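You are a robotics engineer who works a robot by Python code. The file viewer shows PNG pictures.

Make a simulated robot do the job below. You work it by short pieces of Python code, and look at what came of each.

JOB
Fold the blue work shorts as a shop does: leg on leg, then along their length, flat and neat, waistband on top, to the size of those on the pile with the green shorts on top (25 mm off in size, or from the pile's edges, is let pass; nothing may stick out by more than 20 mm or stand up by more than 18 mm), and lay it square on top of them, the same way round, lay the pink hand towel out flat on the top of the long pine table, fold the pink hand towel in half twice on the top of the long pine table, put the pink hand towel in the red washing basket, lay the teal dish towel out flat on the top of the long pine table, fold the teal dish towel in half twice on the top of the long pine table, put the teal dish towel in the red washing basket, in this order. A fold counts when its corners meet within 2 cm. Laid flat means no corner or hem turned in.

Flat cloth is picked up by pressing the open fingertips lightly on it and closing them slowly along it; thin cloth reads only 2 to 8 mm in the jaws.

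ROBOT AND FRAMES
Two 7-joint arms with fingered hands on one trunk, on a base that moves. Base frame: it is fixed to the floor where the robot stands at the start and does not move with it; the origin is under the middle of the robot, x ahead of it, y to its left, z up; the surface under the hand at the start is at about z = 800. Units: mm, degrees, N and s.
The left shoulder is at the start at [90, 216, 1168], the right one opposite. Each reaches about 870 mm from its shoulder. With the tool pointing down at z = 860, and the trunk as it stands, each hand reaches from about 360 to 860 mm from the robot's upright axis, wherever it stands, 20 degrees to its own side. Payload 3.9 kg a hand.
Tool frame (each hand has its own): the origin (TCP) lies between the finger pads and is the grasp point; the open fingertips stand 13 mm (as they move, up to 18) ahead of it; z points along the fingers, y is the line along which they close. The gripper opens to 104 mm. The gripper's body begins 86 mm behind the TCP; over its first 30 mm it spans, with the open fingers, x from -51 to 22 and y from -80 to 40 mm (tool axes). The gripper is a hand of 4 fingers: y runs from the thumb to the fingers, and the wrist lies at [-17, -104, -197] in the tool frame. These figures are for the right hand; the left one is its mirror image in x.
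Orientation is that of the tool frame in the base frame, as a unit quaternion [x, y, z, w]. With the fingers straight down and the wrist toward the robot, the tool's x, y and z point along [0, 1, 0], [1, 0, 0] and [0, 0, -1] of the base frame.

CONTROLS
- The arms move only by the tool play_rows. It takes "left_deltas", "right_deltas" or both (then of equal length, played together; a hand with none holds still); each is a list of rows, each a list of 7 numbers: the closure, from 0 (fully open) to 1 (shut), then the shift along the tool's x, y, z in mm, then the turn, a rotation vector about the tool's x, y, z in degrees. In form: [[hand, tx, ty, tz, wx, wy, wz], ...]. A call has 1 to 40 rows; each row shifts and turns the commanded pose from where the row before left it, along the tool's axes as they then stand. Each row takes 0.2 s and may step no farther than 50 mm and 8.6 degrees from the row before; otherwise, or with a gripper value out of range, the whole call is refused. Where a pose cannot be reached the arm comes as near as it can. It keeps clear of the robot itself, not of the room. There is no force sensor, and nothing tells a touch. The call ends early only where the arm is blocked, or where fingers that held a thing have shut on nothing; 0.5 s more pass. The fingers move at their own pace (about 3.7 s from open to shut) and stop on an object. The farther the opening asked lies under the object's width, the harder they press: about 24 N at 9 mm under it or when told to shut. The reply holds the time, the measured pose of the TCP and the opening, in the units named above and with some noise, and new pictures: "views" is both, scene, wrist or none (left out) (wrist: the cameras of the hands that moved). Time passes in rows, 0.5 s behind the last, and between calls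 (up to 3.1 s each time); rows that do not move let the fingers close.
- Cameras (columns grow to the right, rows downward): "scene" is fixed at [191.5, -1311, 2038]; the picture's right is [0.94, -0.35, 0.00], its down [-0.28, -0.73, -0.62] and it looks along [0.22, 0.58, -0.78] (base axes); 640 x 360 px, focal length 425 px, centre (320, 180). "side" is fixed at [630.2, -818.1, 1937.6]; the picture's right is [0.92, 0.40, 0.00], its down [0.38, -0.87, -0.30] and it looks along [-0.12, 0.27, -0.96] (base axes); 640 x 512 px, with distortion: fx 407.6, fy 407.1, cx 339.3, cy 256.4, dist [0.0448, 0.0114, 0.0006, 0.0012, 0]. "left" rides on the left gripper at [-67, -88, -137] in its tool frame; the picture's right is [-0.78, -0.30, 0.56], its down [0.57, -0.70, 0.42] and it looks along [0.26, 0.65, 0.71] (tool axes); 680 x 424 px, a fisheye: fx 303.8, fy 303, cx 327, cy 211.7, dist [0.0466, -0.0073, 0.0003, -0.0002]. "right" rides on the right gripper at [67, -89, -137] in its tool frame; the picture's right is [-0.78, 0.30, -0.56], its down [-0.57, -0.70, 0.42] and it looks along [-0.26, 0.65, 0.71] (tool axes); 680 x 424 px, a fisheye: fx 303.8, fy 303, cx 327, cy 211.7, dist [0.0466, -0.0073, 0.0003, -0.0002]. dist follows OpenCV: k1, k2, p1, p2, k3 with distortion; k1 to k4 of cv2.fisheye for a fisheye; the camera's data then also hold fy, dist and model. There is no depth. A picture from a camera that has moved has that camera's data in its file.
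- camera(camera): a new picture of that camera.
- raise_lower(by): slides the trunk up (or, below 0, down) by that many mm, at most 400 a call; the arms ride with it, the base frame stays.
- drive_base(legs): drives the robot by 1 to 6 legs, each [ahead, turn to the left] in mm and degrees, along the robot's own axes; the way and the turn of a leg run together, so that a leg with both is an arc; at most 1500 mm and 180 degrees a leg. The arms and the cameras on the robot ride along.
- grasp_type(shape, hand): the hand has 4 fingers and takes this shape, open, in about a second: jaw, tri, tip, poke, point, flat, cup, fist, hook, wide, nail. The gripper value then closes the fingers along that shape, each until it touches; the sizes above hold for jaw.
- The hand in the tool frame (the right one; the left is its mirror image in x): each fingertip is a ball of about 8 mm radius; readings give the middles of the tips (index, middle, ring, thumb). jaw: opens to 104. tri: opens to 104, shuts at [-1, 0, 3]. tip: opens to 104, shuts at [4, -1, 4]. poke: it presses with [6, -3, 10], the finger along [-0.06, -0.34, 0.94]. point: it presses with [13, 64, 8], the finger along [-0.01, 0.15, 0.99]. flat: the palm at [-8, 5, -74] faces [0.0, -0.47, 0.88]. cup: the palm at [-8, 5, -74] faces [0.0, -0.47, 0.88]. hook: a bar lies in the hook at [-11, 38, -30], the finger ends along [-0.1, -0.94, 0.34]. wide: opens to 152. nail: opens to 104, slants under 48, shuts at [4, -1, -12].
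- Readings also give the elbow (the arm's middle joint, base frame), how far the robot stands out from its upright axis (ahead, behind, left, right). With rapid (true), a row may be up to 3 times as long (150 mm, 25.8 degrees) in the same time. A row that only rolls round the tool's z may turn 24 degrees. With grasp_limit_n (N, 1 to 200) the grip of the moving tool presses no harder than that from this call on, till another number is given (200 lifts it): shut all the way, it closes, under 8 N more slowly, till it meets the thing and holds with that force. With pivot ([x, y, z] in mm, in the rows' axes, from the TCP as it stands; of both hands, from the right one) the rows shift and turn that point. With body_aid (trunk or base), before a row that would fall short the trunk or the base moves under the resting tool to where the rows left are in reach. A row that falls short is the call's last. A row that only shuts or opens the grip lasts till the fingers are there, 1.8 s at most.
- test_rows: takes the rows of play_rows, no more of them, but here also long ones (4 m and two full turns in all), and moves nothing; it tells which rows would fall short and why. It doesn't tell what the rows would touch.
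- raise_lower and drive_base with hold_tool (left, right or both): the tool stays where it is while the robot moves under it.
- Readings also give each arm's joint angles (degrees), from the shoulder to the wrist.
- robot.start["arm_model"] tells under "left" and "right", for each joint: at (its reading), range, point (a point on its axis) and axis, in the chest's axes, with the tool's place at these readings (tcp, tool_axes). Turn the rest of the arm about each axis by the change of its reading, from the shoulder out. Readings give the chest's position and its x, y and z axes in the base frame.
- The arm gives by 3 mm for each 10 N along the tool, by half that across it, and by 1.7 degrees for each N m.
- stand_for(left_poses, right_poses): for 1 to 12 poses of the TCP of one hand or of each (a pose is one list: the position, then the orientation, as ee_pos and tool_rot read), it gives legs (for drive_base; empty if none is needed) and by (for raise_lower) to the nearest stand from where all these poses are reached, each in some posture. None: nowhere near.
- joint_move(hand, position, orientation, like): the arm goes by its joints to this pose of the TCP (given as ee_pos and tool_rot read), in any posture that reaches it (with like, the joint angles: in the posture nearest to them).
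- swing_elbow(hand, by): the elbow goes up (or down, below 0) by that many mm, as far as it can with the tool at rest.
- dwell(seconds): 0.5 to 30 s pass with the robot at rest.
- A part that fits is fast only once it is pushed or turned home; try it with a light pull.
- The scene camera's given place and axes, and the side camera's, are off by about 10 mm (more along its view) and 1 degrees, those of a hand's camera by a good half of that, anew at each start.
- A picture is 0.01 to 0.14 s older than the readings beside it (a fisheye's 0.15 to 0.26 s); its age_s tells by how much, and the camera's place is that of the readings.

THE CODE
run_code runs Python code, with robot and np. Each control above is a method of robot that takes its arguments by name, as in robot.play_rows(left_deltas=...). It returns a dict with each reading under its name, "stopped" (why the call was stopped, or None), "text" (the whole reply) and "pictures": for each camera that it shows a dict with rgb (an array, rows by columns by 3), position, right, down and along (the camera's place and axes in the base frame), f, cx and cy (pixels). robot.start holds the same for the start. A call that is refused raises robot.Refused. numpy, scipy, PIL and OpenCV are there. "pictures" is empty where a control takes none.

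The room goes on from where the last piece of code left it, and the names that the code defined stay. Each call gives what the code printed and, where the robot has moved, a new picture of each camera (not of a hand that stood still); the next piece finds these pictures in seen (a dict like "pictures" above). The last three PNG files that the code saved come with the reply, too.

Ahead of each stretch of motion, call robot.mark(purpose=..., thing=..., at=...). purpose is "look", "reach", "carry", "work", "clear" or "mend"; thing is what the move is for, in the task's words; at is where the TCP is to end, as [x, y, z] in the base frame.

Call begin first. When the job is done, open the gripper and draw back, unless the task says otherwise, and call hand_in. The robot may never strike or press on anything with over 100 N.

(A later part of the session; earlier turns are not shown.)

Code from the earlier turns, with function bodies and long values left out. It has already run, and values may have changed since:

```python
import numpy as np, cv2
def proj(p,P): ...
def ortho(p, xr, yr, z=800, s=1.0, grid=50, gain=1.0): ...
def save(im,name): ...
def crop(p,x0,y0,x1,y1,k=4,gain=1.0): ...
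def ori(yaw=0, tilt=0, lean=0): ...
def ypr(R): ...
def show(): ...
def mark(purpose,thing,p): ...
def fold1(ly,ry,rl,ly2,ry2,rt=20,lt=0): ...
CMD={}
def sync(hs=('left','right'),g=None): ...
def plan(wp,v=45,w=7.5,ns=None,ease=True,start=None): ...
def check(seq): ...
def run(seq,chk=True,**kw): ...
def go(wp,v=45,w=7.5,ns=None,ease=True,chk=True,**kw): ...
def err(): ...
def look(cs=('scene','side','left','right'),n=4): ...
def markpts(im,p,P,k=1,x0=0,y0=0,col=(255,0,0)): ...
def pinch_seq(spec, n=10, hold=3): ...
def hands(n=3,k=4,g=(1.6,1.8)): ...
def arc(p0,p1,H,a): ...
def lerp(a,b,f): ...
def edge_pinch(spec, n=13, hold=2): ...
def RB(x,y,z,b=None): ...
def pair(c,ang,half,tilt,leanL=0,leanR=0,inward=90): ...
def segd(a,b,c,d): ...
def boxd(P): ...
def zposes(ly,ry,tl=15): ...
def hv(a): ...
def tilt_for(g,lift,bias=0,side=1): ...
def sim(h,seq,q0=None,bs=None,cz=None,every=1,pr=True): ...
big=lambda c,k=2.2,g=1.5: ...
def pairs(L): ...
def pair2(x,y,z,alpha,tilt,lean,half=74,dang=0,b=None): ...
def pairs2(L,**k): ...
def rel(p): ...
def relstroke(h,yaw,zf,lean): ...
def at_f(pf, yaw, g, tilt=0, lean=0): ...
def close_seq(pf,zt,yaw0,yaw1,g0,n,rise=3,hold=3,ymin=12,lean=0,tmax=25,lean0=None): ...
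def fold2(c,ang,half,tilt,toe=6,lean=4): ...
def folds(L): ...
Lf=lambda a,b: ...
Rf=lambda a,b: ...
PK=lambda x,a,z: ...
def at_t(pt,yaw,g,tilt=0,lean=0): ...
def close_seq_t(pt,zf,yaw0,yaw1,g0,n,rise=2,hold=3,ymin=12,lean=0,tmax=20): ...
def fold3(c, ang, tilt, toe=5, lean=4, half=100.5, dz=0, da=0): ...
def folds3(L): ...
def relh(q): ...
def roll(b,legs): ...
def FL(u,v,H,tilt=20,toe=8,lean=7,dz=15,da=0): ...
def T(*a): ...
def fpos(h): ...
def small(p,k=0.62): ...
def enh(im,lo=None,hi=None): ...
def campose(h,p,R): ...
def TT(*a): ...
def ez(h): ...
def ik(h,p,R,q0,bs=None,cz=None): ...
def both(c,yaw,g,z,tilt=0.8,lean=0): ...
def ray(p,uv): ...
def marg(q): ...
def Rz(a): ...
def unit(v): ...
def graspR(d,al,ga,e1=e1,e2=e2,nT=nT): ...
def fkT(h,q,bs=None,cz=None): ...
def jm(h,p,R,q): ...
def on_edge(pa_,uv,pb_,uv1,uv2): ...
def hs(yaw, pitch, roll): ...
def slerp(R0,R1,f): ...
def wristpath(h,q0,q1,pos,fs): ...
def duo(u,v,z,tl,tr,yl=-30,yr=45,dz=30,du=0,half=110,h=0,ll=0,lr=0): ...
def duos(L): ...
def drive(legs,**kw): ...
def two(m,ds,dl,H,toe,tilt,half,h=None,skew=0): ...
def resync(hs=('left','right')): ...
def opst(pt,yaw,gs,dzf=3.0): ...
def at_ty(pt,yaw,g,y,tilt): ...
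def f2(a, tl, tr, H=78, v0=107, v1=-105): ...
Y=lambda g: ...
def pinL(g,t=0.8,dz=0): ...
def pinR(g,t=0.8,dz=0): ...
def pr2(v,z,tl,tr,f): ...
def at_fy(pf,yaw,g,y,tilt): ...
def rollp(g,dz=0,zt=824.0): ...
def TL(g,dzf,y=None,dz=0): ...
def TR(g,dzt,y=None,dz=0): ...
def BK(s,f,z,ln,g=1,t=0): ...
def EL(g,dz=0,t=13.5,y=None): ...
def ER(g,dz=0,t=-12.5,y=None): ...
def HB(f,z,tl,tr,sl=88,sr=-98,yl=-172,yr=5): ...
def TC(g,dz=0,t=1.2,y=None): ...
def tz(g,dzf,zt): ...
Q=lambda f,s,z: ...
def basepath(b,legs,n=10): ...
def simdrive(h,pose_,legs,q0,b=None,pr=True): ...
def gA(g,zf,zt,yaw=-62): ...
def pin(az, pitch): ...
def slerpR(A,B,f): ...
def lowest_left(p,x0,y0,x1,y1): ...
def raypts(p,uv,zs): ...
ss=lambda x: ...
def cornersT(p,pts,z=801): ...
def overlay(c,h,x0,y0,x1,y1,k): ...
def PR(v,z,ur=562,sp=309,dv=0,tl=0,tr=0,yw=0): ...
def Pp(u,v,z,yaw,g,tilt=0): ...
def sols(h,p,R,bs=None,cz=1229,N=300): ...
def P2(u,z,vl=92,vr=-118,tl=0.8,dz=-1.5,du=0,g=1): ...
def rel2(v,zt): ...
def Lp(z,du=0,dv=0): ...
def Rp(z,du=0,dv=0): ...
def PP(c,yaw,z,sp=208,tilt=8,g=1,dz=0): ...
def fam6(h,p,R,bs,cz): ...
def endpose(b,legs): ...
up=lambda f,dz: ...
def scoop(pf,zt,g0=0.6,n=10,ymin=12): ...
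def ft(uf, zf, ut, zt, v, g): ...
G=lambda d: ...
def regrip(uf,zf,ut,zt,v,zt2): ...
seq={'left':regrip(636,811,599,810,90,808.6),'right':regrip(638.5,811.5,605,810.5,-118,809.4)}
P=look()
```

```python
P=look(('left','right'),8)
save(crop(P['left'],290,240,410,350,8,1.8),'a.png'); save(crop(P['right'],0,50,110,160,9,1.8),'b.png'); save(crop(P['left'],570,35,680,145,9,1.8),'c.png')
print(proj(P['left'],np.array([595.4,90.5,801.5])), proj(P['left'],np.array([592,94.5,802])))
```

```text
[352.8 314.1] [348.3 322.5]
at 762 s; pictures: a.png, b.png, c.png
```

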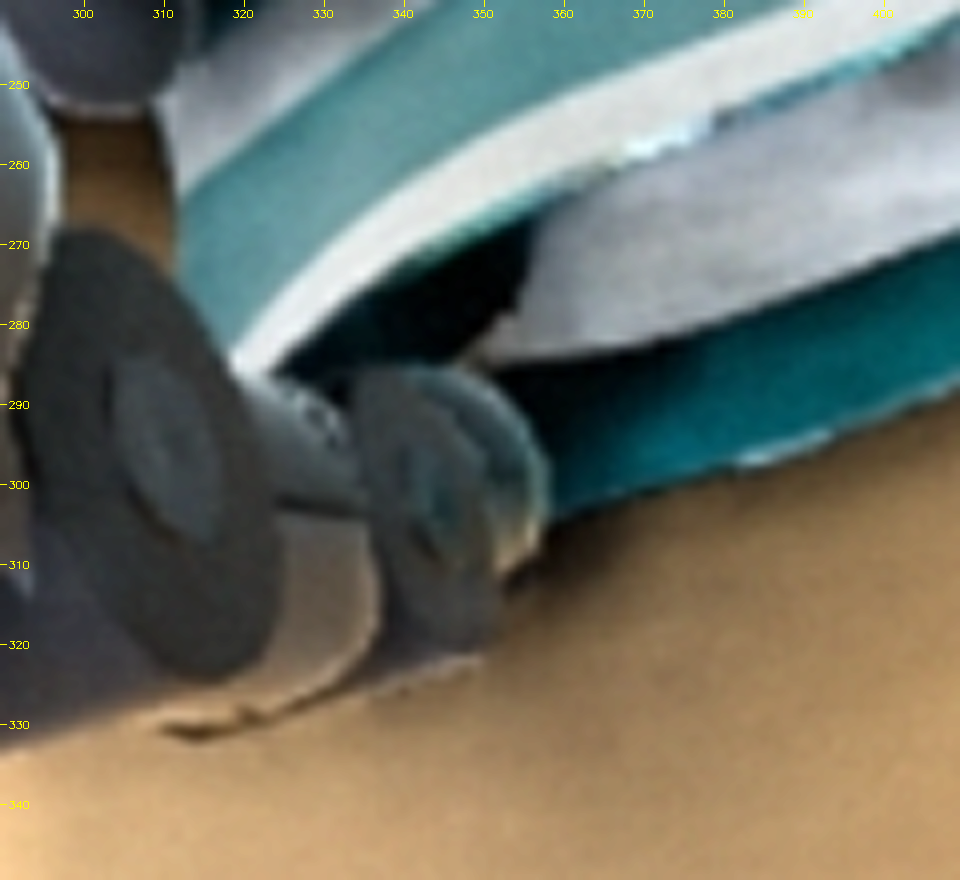

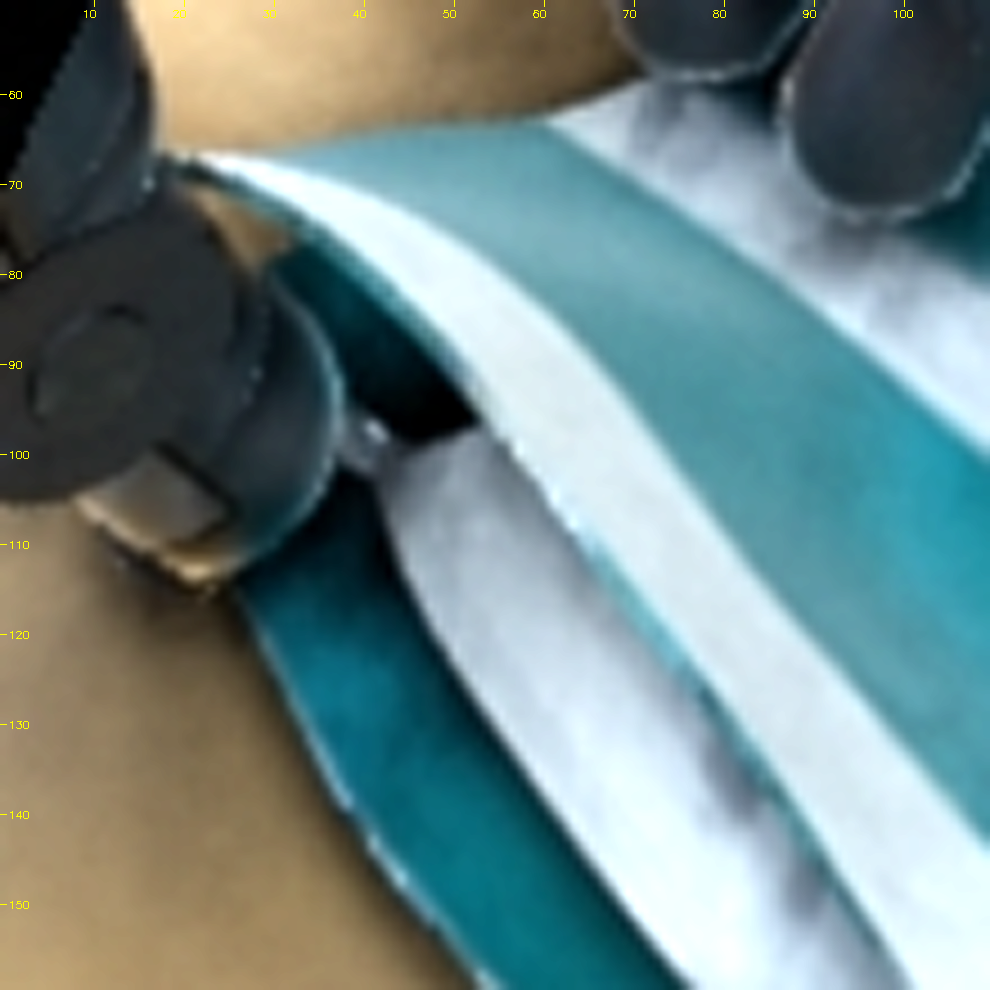

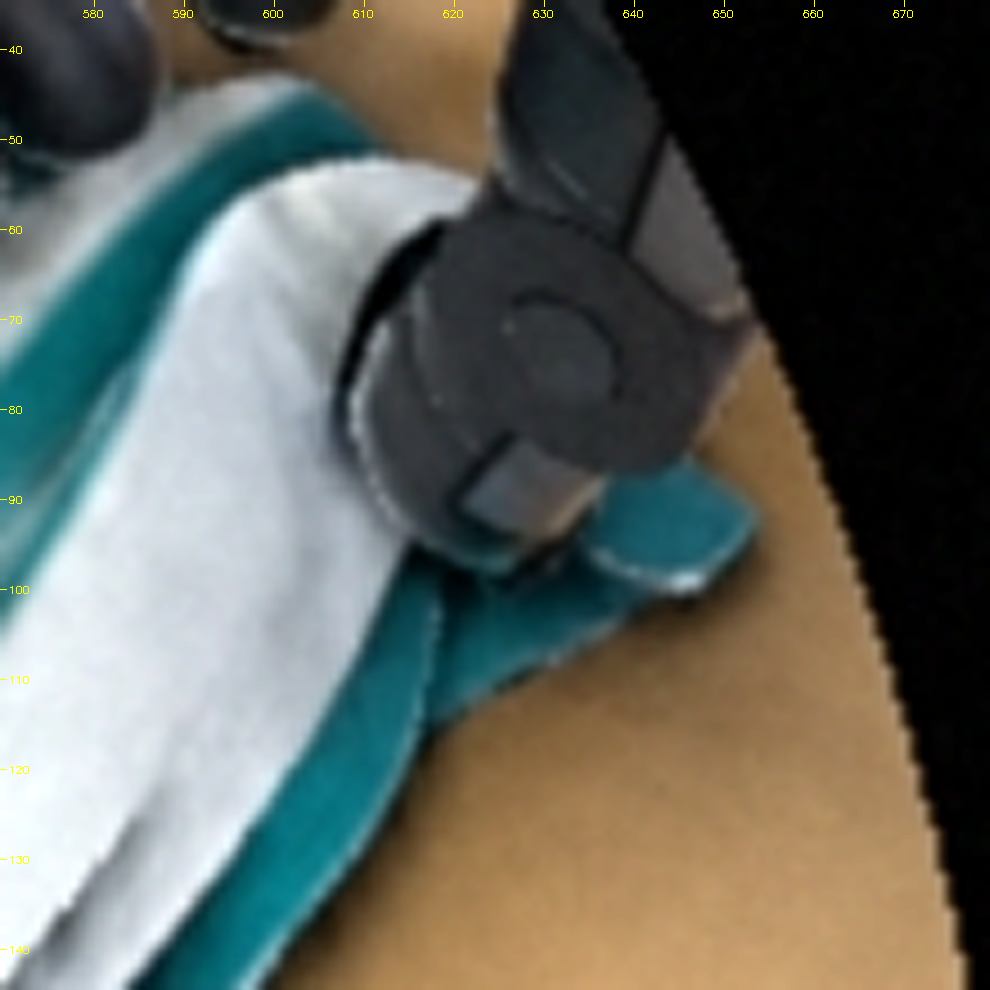

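```python
save(ortho(P['left'],(570,680),(20,140),802,8,10,1.8),'a.png'); save(ortho(P['right'],(570,680),(-170,-50),805,8,10,1.8),'b.png'); save(crop(P['right'],270,240,390,355,8,1.8),'c.png')
```

```text
at 762 s; pictures: a.png, b.png, c.png
```

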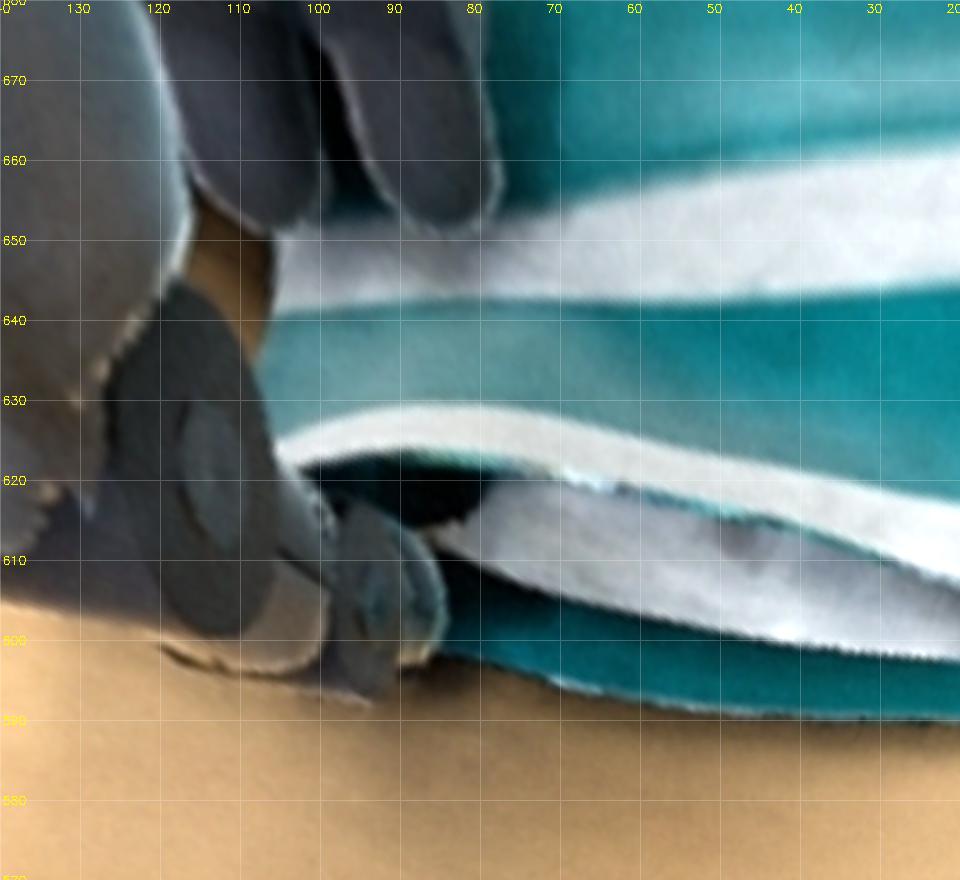

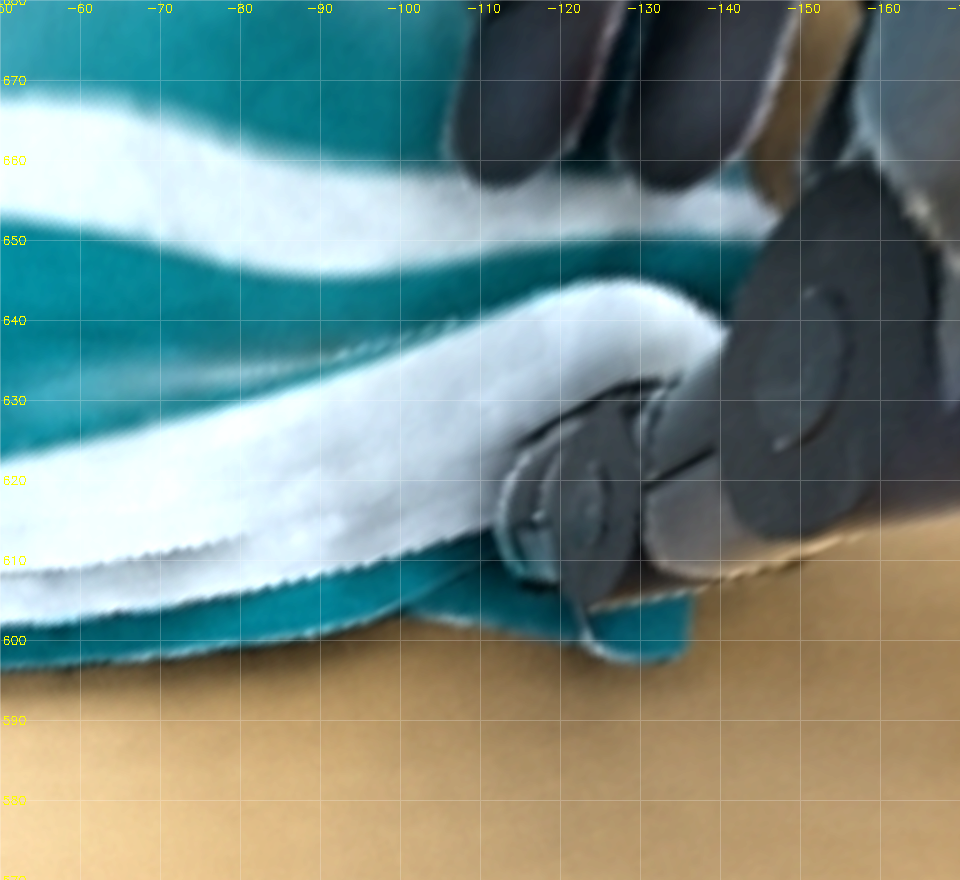

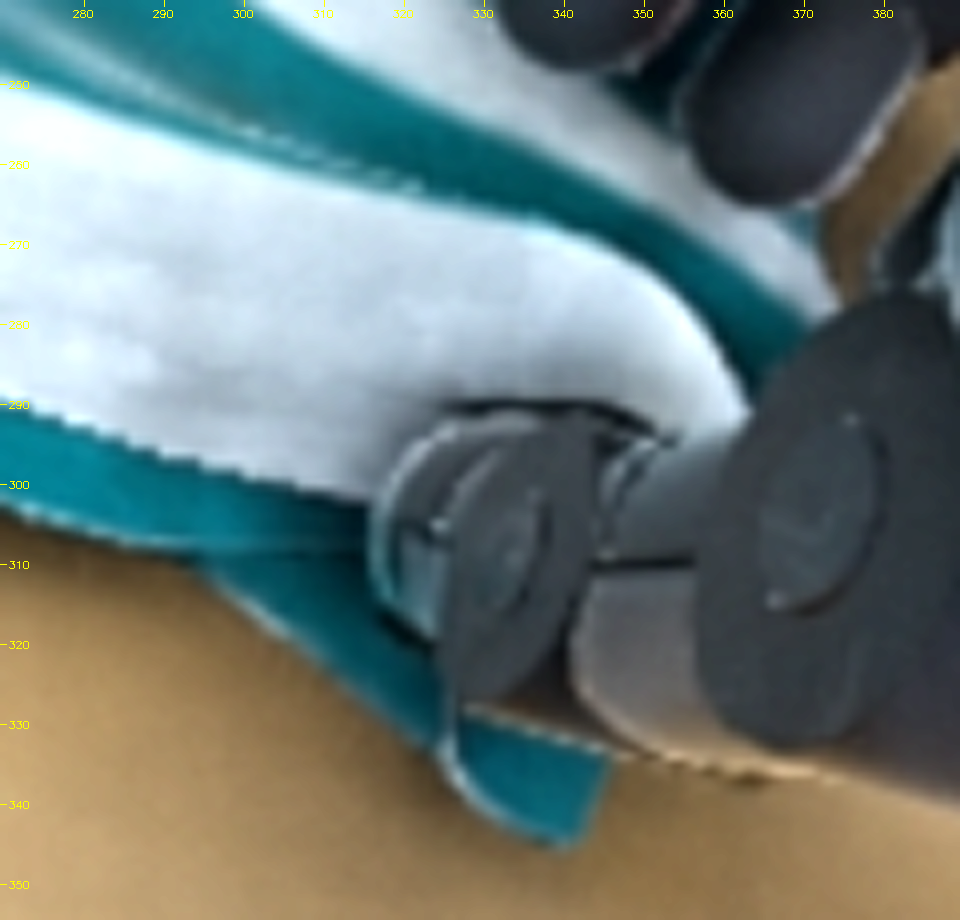

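```python
def scoop2(uf,zf,zt,v,n=10):
    out=[]
    for i in range(0,n+1):
        g=0.6+0.4*i/n; d=2*max(60-51*g,12.5); k=np.clip((g-0.8)/0.2,0,1)
        out.append(ft(uf,zf+1.5*k,uf-d,zt-1.0*k,v,g))
    return out+[out[-1]]*3
seq={'left':scoop2(657.5,810.6,807.3,90),'right':scoop2(663.5,811.3,808.8,-118)}
mark('mend','teal dish towel',(651,-118,814))
r=run(seq,grasp_limit_n=15); err()
P=look()
save(crop(P['left'],0,0,680,424,1.5,1.6),'a.png'); save(crop(P['right'],0,0,680,424,1.5,1.6),'b.png'); save(ortho(P['side'],(560,820),(-180,160),806,2.8,20,1.2),'c.png')
```

```text
left cmd [644.1  90.  812.5] g 1.00 err [-0.4  0.2  0.4] rot [ 0.1 -0.3  0.2] gap 9.6 
    tipsT [[656.1, 82.9, 812.4], [655.3, 101.3, 812.9], [651.1, 120.7, 815.2], [638.6, 89.0, 811.7]] 
    tool [[-7.3, 11.9, 3.7], [11.1, 11.2, 2.9], [30.5, 7.7, -0.5], [-1.3, -5.2, -0.1]]
right cmd [ 650.2 -118.   813.6] g 1.00 err [-0.5 -0.2  1.6] rot [ 0.3 -0.2 -0.1] gap 10.7 
    tipsT [[660.9, -109.9, 814.7], [662.2, -129.4, 814.6], [658.0, -148.6, 817.4], [644.5, -117.1, 813.6]] 
    tool [[8.3, 10.8, 2.9], [-11.2, 12.0, 3.4], [-30.4, 8.5, -0.2], [1.1, -5.4, 0.4]]
at 766 s; pictures: scene, right, left, side, a.png, b.png, c.png
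```

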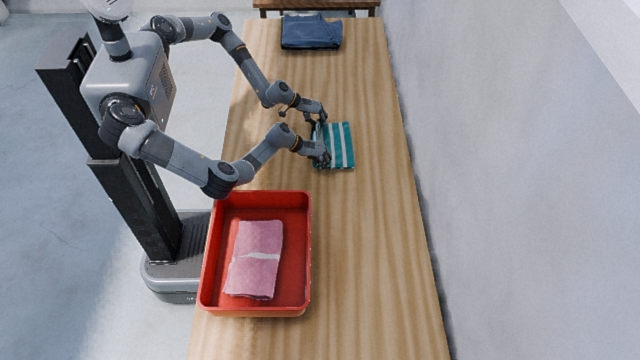

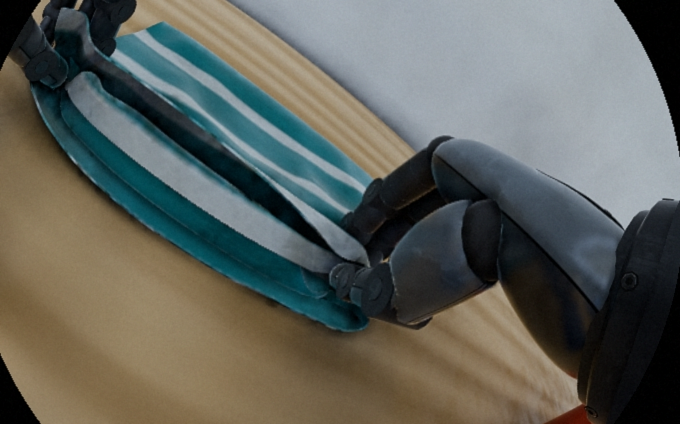

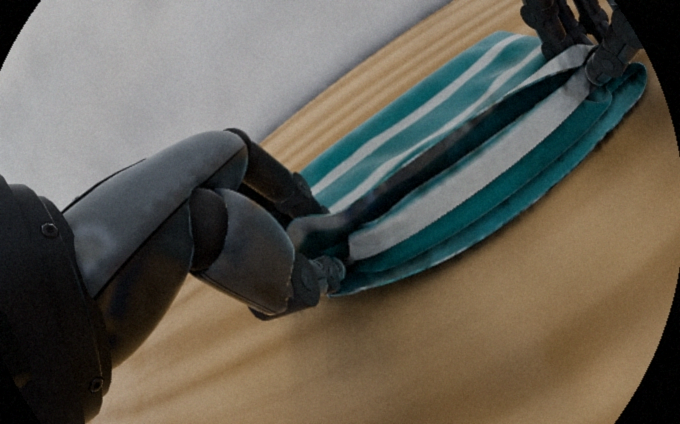

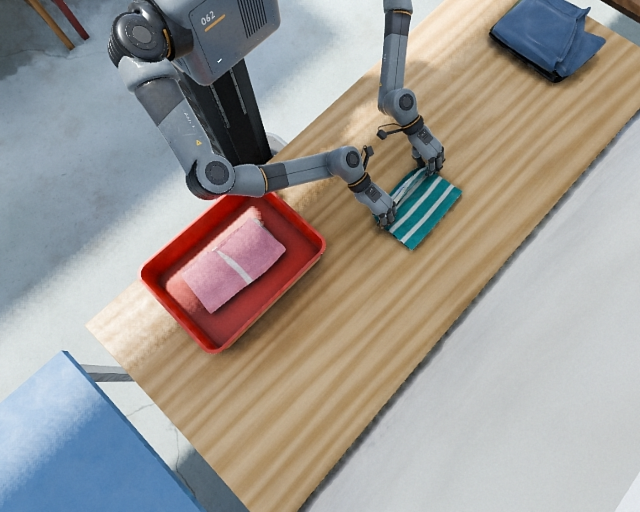

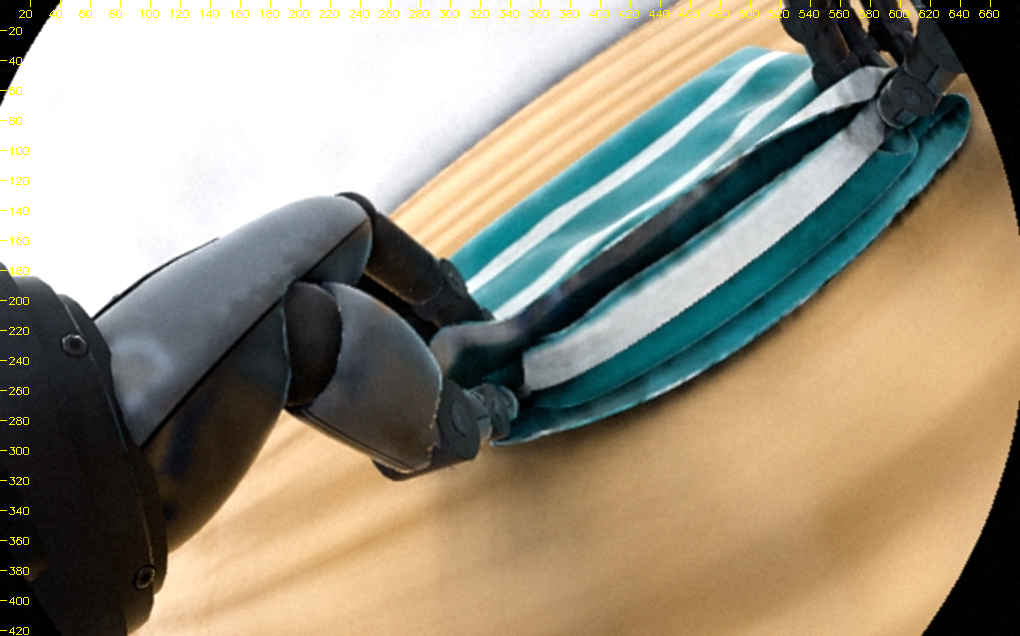

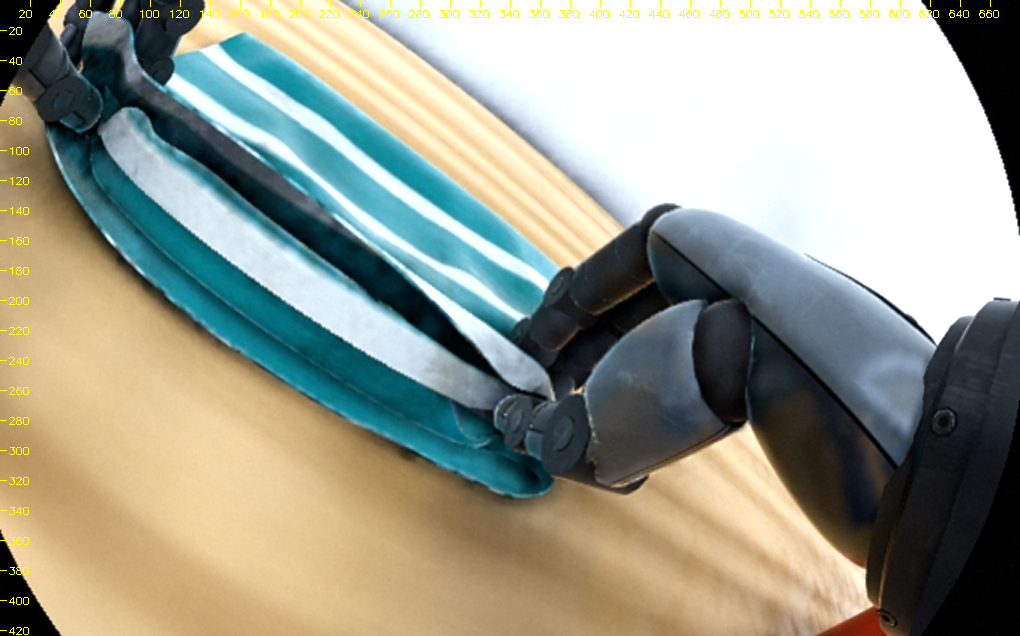

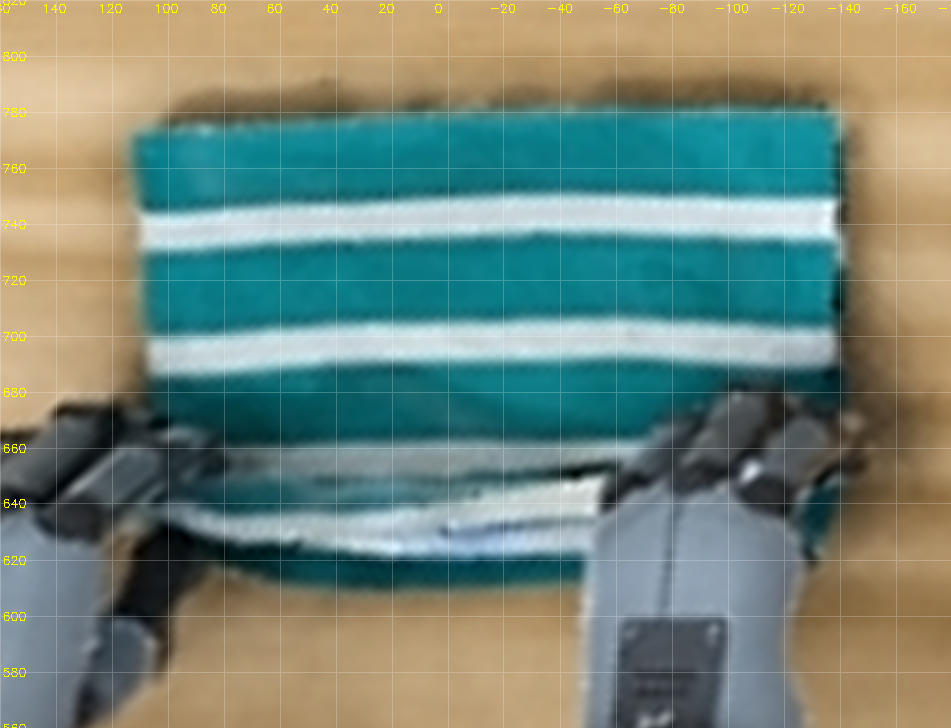

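```python
save(crop(P['left'],290,200,420,320,7,1.8),'a.png')
Lc,Rc_=CMD['left'],CMD['right']
def mv(c,d,R=None): return (c[0]+np.array(d,float),c[1] if R is None else R,1)
ds=[(0,0,4),(1,0,11),(3,0,19),(5,0,27),(7,0,35)]
mark('carry','teal dish towel',(657,-118,849))
r=run({'left':[mv(Lc,d) for d in ds],'right':[mv(Rc_,d) for d in ds]}); err()
P=look()
save(crop(P['left'],0,0,680,424,1.5,1.6),'b.png'); save(crop(P['right'],0,0,680,424,1.5,1.6),'c.png')
```

```text
left cmd [651.1  90.  847.5] g 1.00 err [-0.3  0.2 -0.9] rot [ 0.2 -0.3  0.2] gap 9.3 
    tipsT [[665.1, 81.6, 846.3], [662.4, 101.3, 846.6], [657.2, 120.8, 848.4], [645.7, 88.9, 845.4]] 
    tool [[-8.6, 13.8, 3.9], [11.1, 11.2, 2.9], [30.6, 6.5, -0.3], [-1.3, -5.2, -0.1]]
right cmd [ 657.2 -118.   848.6] g 1.00 err [ 0.2 -0.   0.4] rot [ 0.4 -0.2 -0.1] gap 10.7 
    tipsT [[668.6, -109.7, 848.5], [669.9, -129.2, 848.4], [665.7, -148.4, 851.2], [652.2, -116.9, 847.4]] 
    tool [[8.3, 10.8, 2.9], [-11.2, 12.0, 3.4], [-30.4, 8.5, -0.2], [1.1, -5.4, 0.4]]
at 767 s; pictures: scene, right, left, side, a.png, b.png, c.png
```

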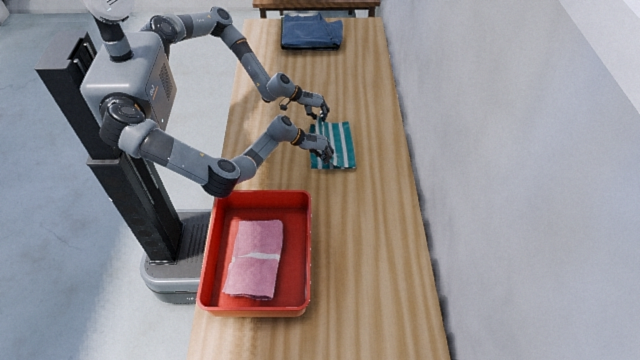

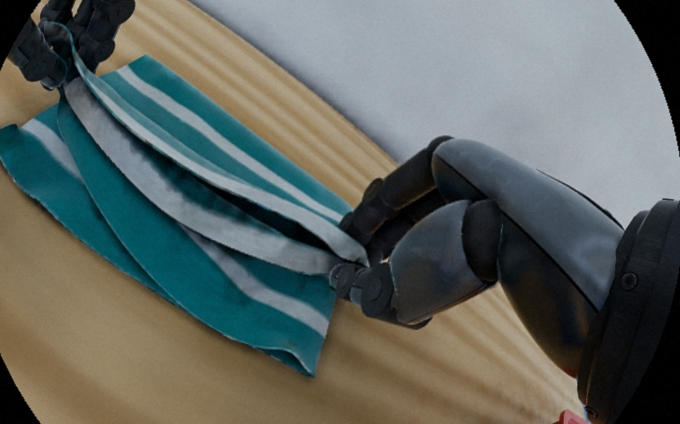

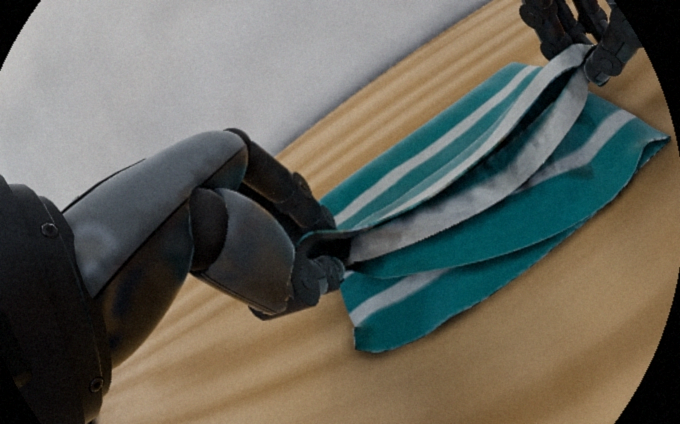

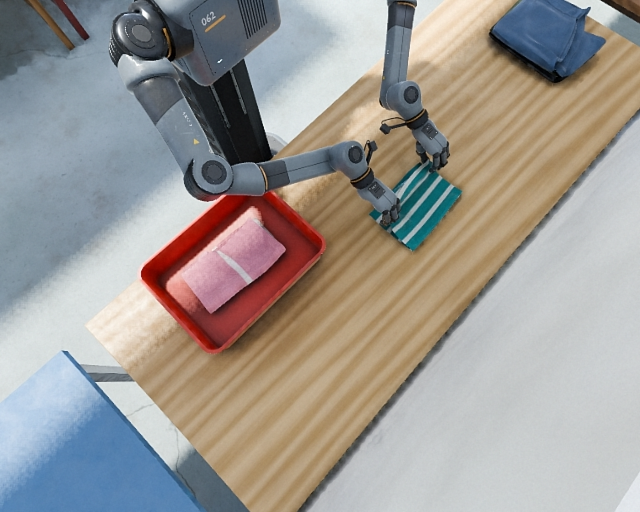

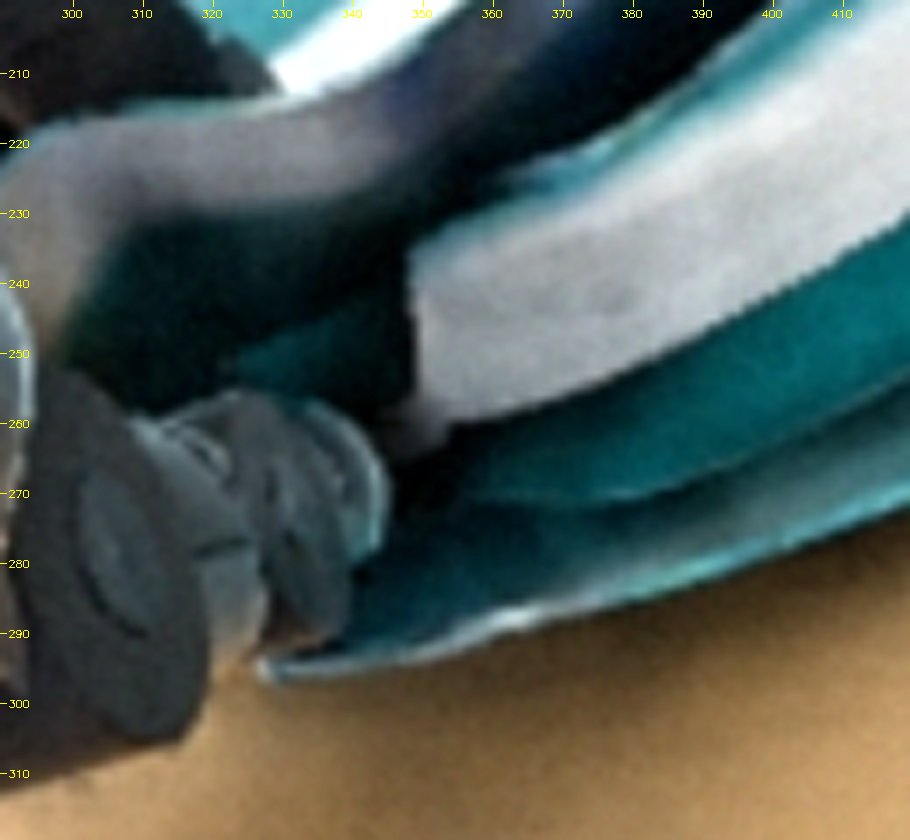

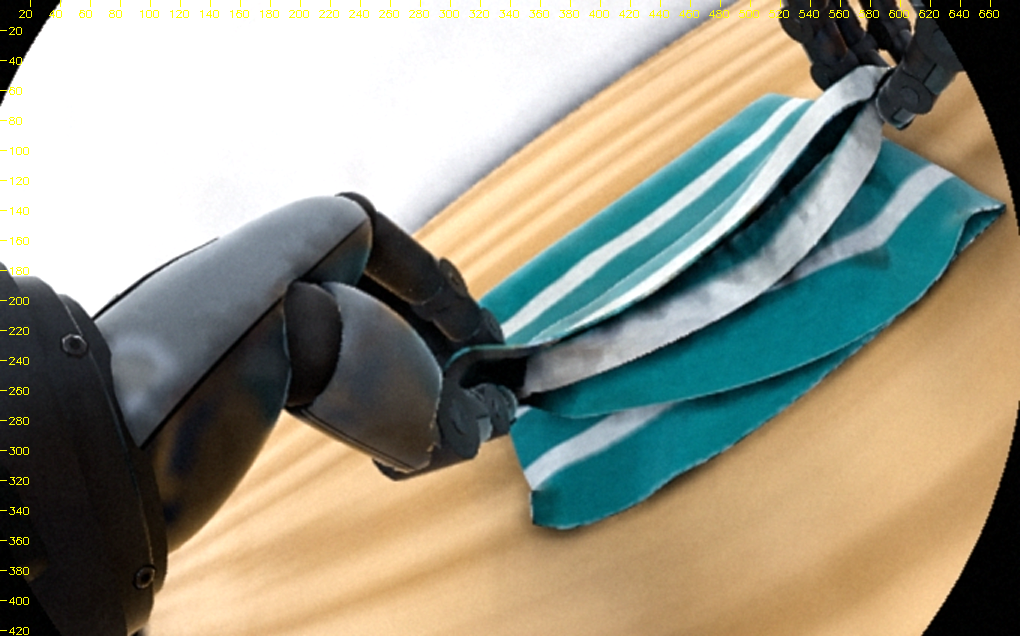

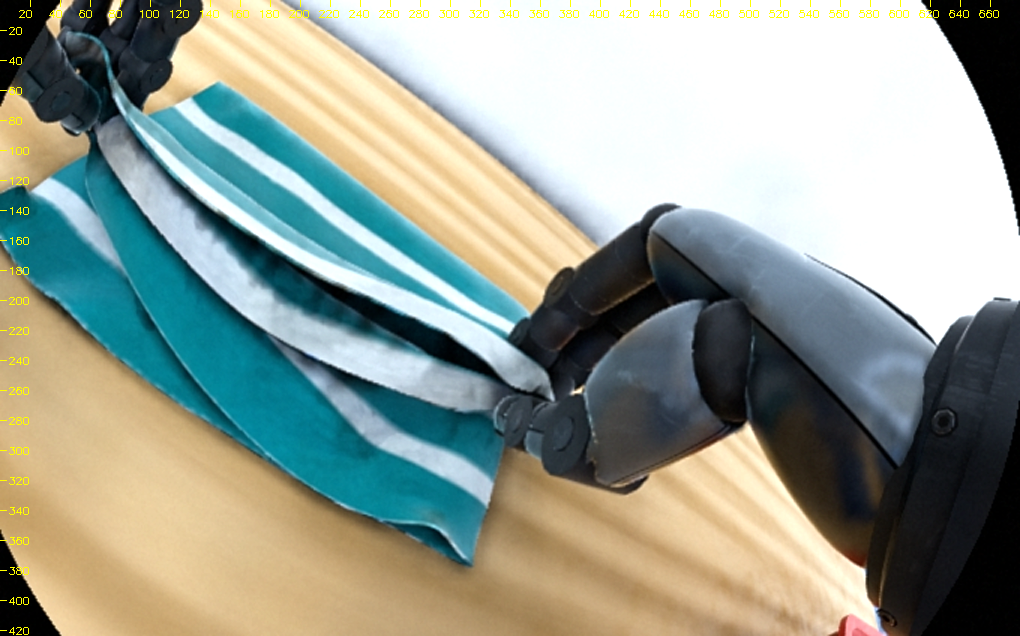

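```python
mark('mend','teal dish towel',(651,-118,812))
seq=plan({'left':[at_fy((659.5,90,826),0,1,12,14),at_fy((657.5,90,814),0,1,12,18),at_fy((657.5,90,809.8),0,1,12,18)],
          'right':[at_fy((665,-118,827),0,1,12,14),at_fy((663,-118,815),0,1,12,18),at_fy((663,-118,810.4),0,1,12,18)]},ns=[3,2,2],ease=False)
r=run(seq); err()
P=look()
save(crop(P['left'],0,0,680,424,1.5,1.6),'a.png'); save(crop(P['right'],0,0,680,424,1.5,1.6),'b.png'); save(ortho(P['side'],(560,820),(-180,160),806,2.8,20,1.2),'c.png')
```

```text
left cmd [644.9  90.  809.7] g 1.00 err [-0.5 -0.   2.1] rot [ 0.1 -0.2  0.2] gap 9.3 
    tipsT [[658.7, 81.3, 812.4], [656.0, 101.0, 812.5], [650.6, 120.6, 814.0], [639.4, 88.7, 810.3]] 
    tool [[-8.6, 13.8, 3.9], [11.1, 11.2, 2.9], [30.6, 6.5, -0.3], [-1.3, -5.2, -0.1]]
right cmd [ 650.4 -118.   810.3] g 1.00 err [-0.3  0.5  3.9] rot [-0.3 -0.1 -0. ] gap 10.7 
    tipsT [[661.3, -109.2, 814.8], [662.6, -128.7, 814.7], [658.1, -147.9, 817.1], [645.1, -116.4, 812.1]] 
    tool [[8.3, 10.8, 2.9], [-11.2, 12.0, 3.4], [-30.4, 8.5, -0.2], [1.1, -5.4, 0.4]]
at 769 s; pictures: scene, right, left, side, a.png, b.png, c.png
```

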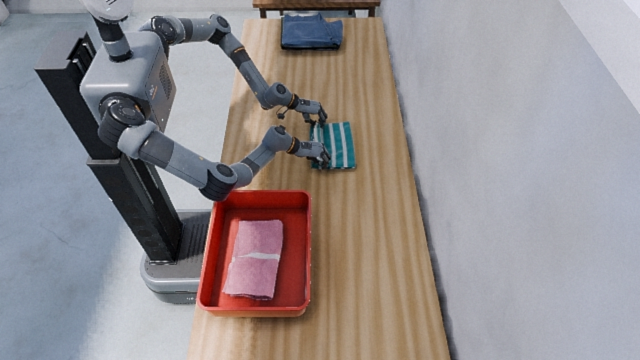

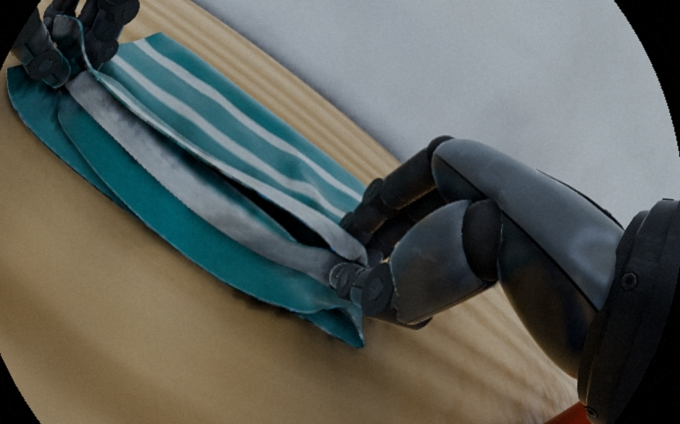

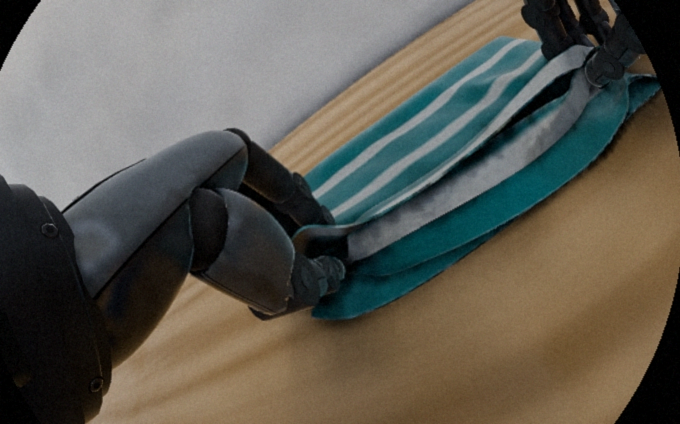

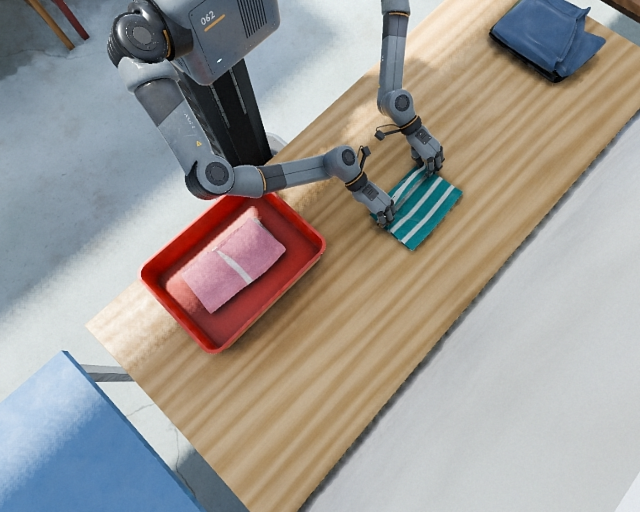

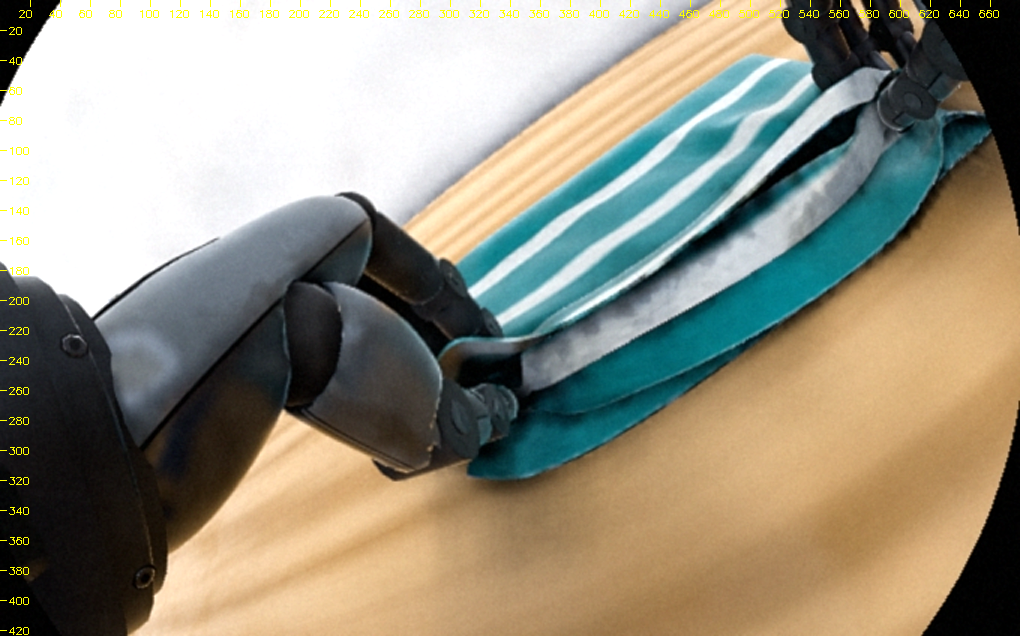

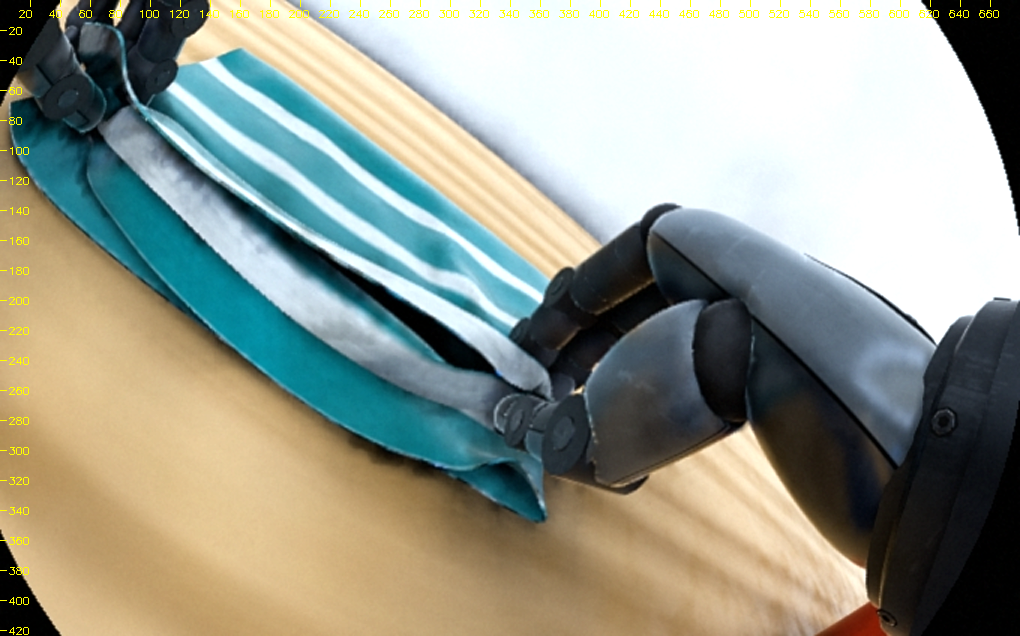

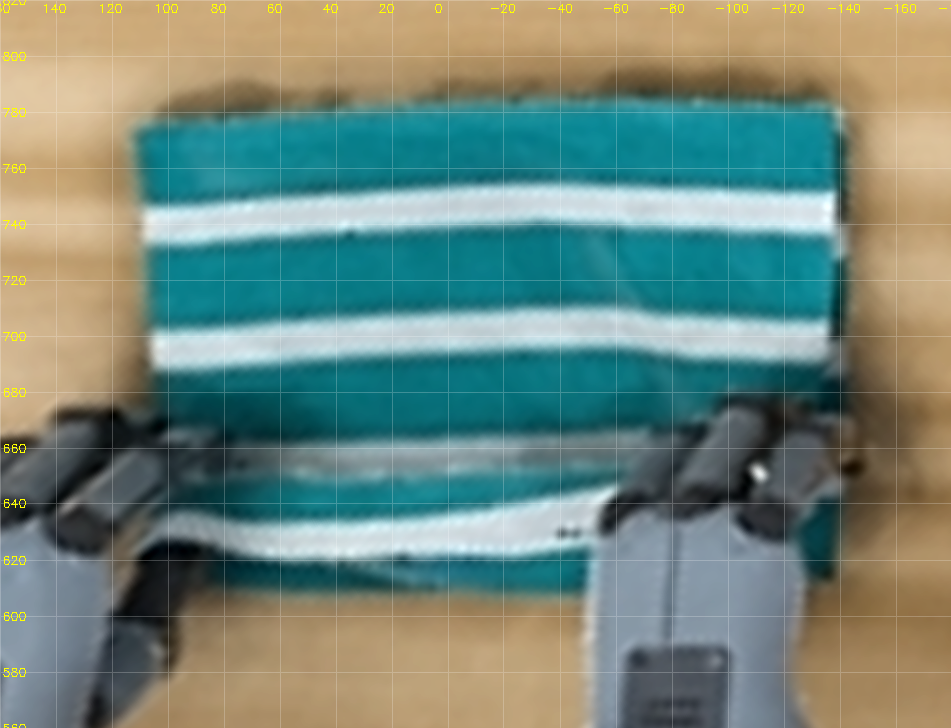

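```python
mark('mend','teal dish towel',(420,-118,812))
r=drive([[-230,0]]); resync(); show(); err()
P=look()
save(crop(P['left'],0,0,680,424,1.5,1.6),'a.png'); save(crop(P['right'],0,0,680,424,1.5,1.6),'b.png'); save(ortho(P['side'],(230,600),(-180,160),802,2.8,20,1.0),'c.png')
```

```text
t 771.0 stopped None base [-204.3 -129.7   -0.2] chest z 1231.2
left [413.   92.7 811.8] ypr [ 0.1 17.9 -0.2] gap 8.4 q [37.0, 60.0, -76.0, 96.0, -12.0, -41.0, 102.0] elb [  20.  318. 1115.]
   tips [[-8.6, 13.8, 3.9], [11.1, 11.2, 2.9], [30.6, 6.5, -0.3], [-1.3, -5.2, -0.1]]
right [ 419.7 -114.5  814.2] ypr [ 0.3 18.1 -0.2] gap 10.4 q [56.0, 29.0, -91.0, 84.0, -1.0, -62.0, 106.0] elb [ 120. -424. 1092.]
   tips [[7.5, 12.5, 3.3], [-10.4, 10.3, 2.9], [-29.9, 6.7, -0.4], [1.3, -3.9, -0.2]]
left cmd [413.   92.7 809.7] g 1.00 err [0.  0.  2.1] rot [0. 0. 0.] gap 8.4 
    tipsT [[427.3, 84.1, 812.4], [424.5, 103.8, 812.5], [419.0, 123.3, 814.0], [408.0, 91.3, 810.3]] 
    tool [[-8.6, 13.8, 3.9], [11.1, 11.2, 2.9], [30.6, 6.5, -0.3], [-1.3, -5.2, -0.1]]
right cmd [ 419.7 -114.5  810.3] g 1.00 err [0.  0.  3.9] rot [0. 0. 0.] gap 10.4 
    tipsT [[432.6, -106.9, 814.9], [430.4, -124.8, 814.7], [426.1, -144.3, 816.7], [415.9, -113.2, 813.2]] 
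    tool [[7.5, 12.5, 3.3], [-10.4, 10.3, 2.9], [-29.9, 6.7, -0.4], [1.3, -3.9, -0.2]]
at 771 s; pictures: scene, right, left, side, a.png, b.png, c.png
```

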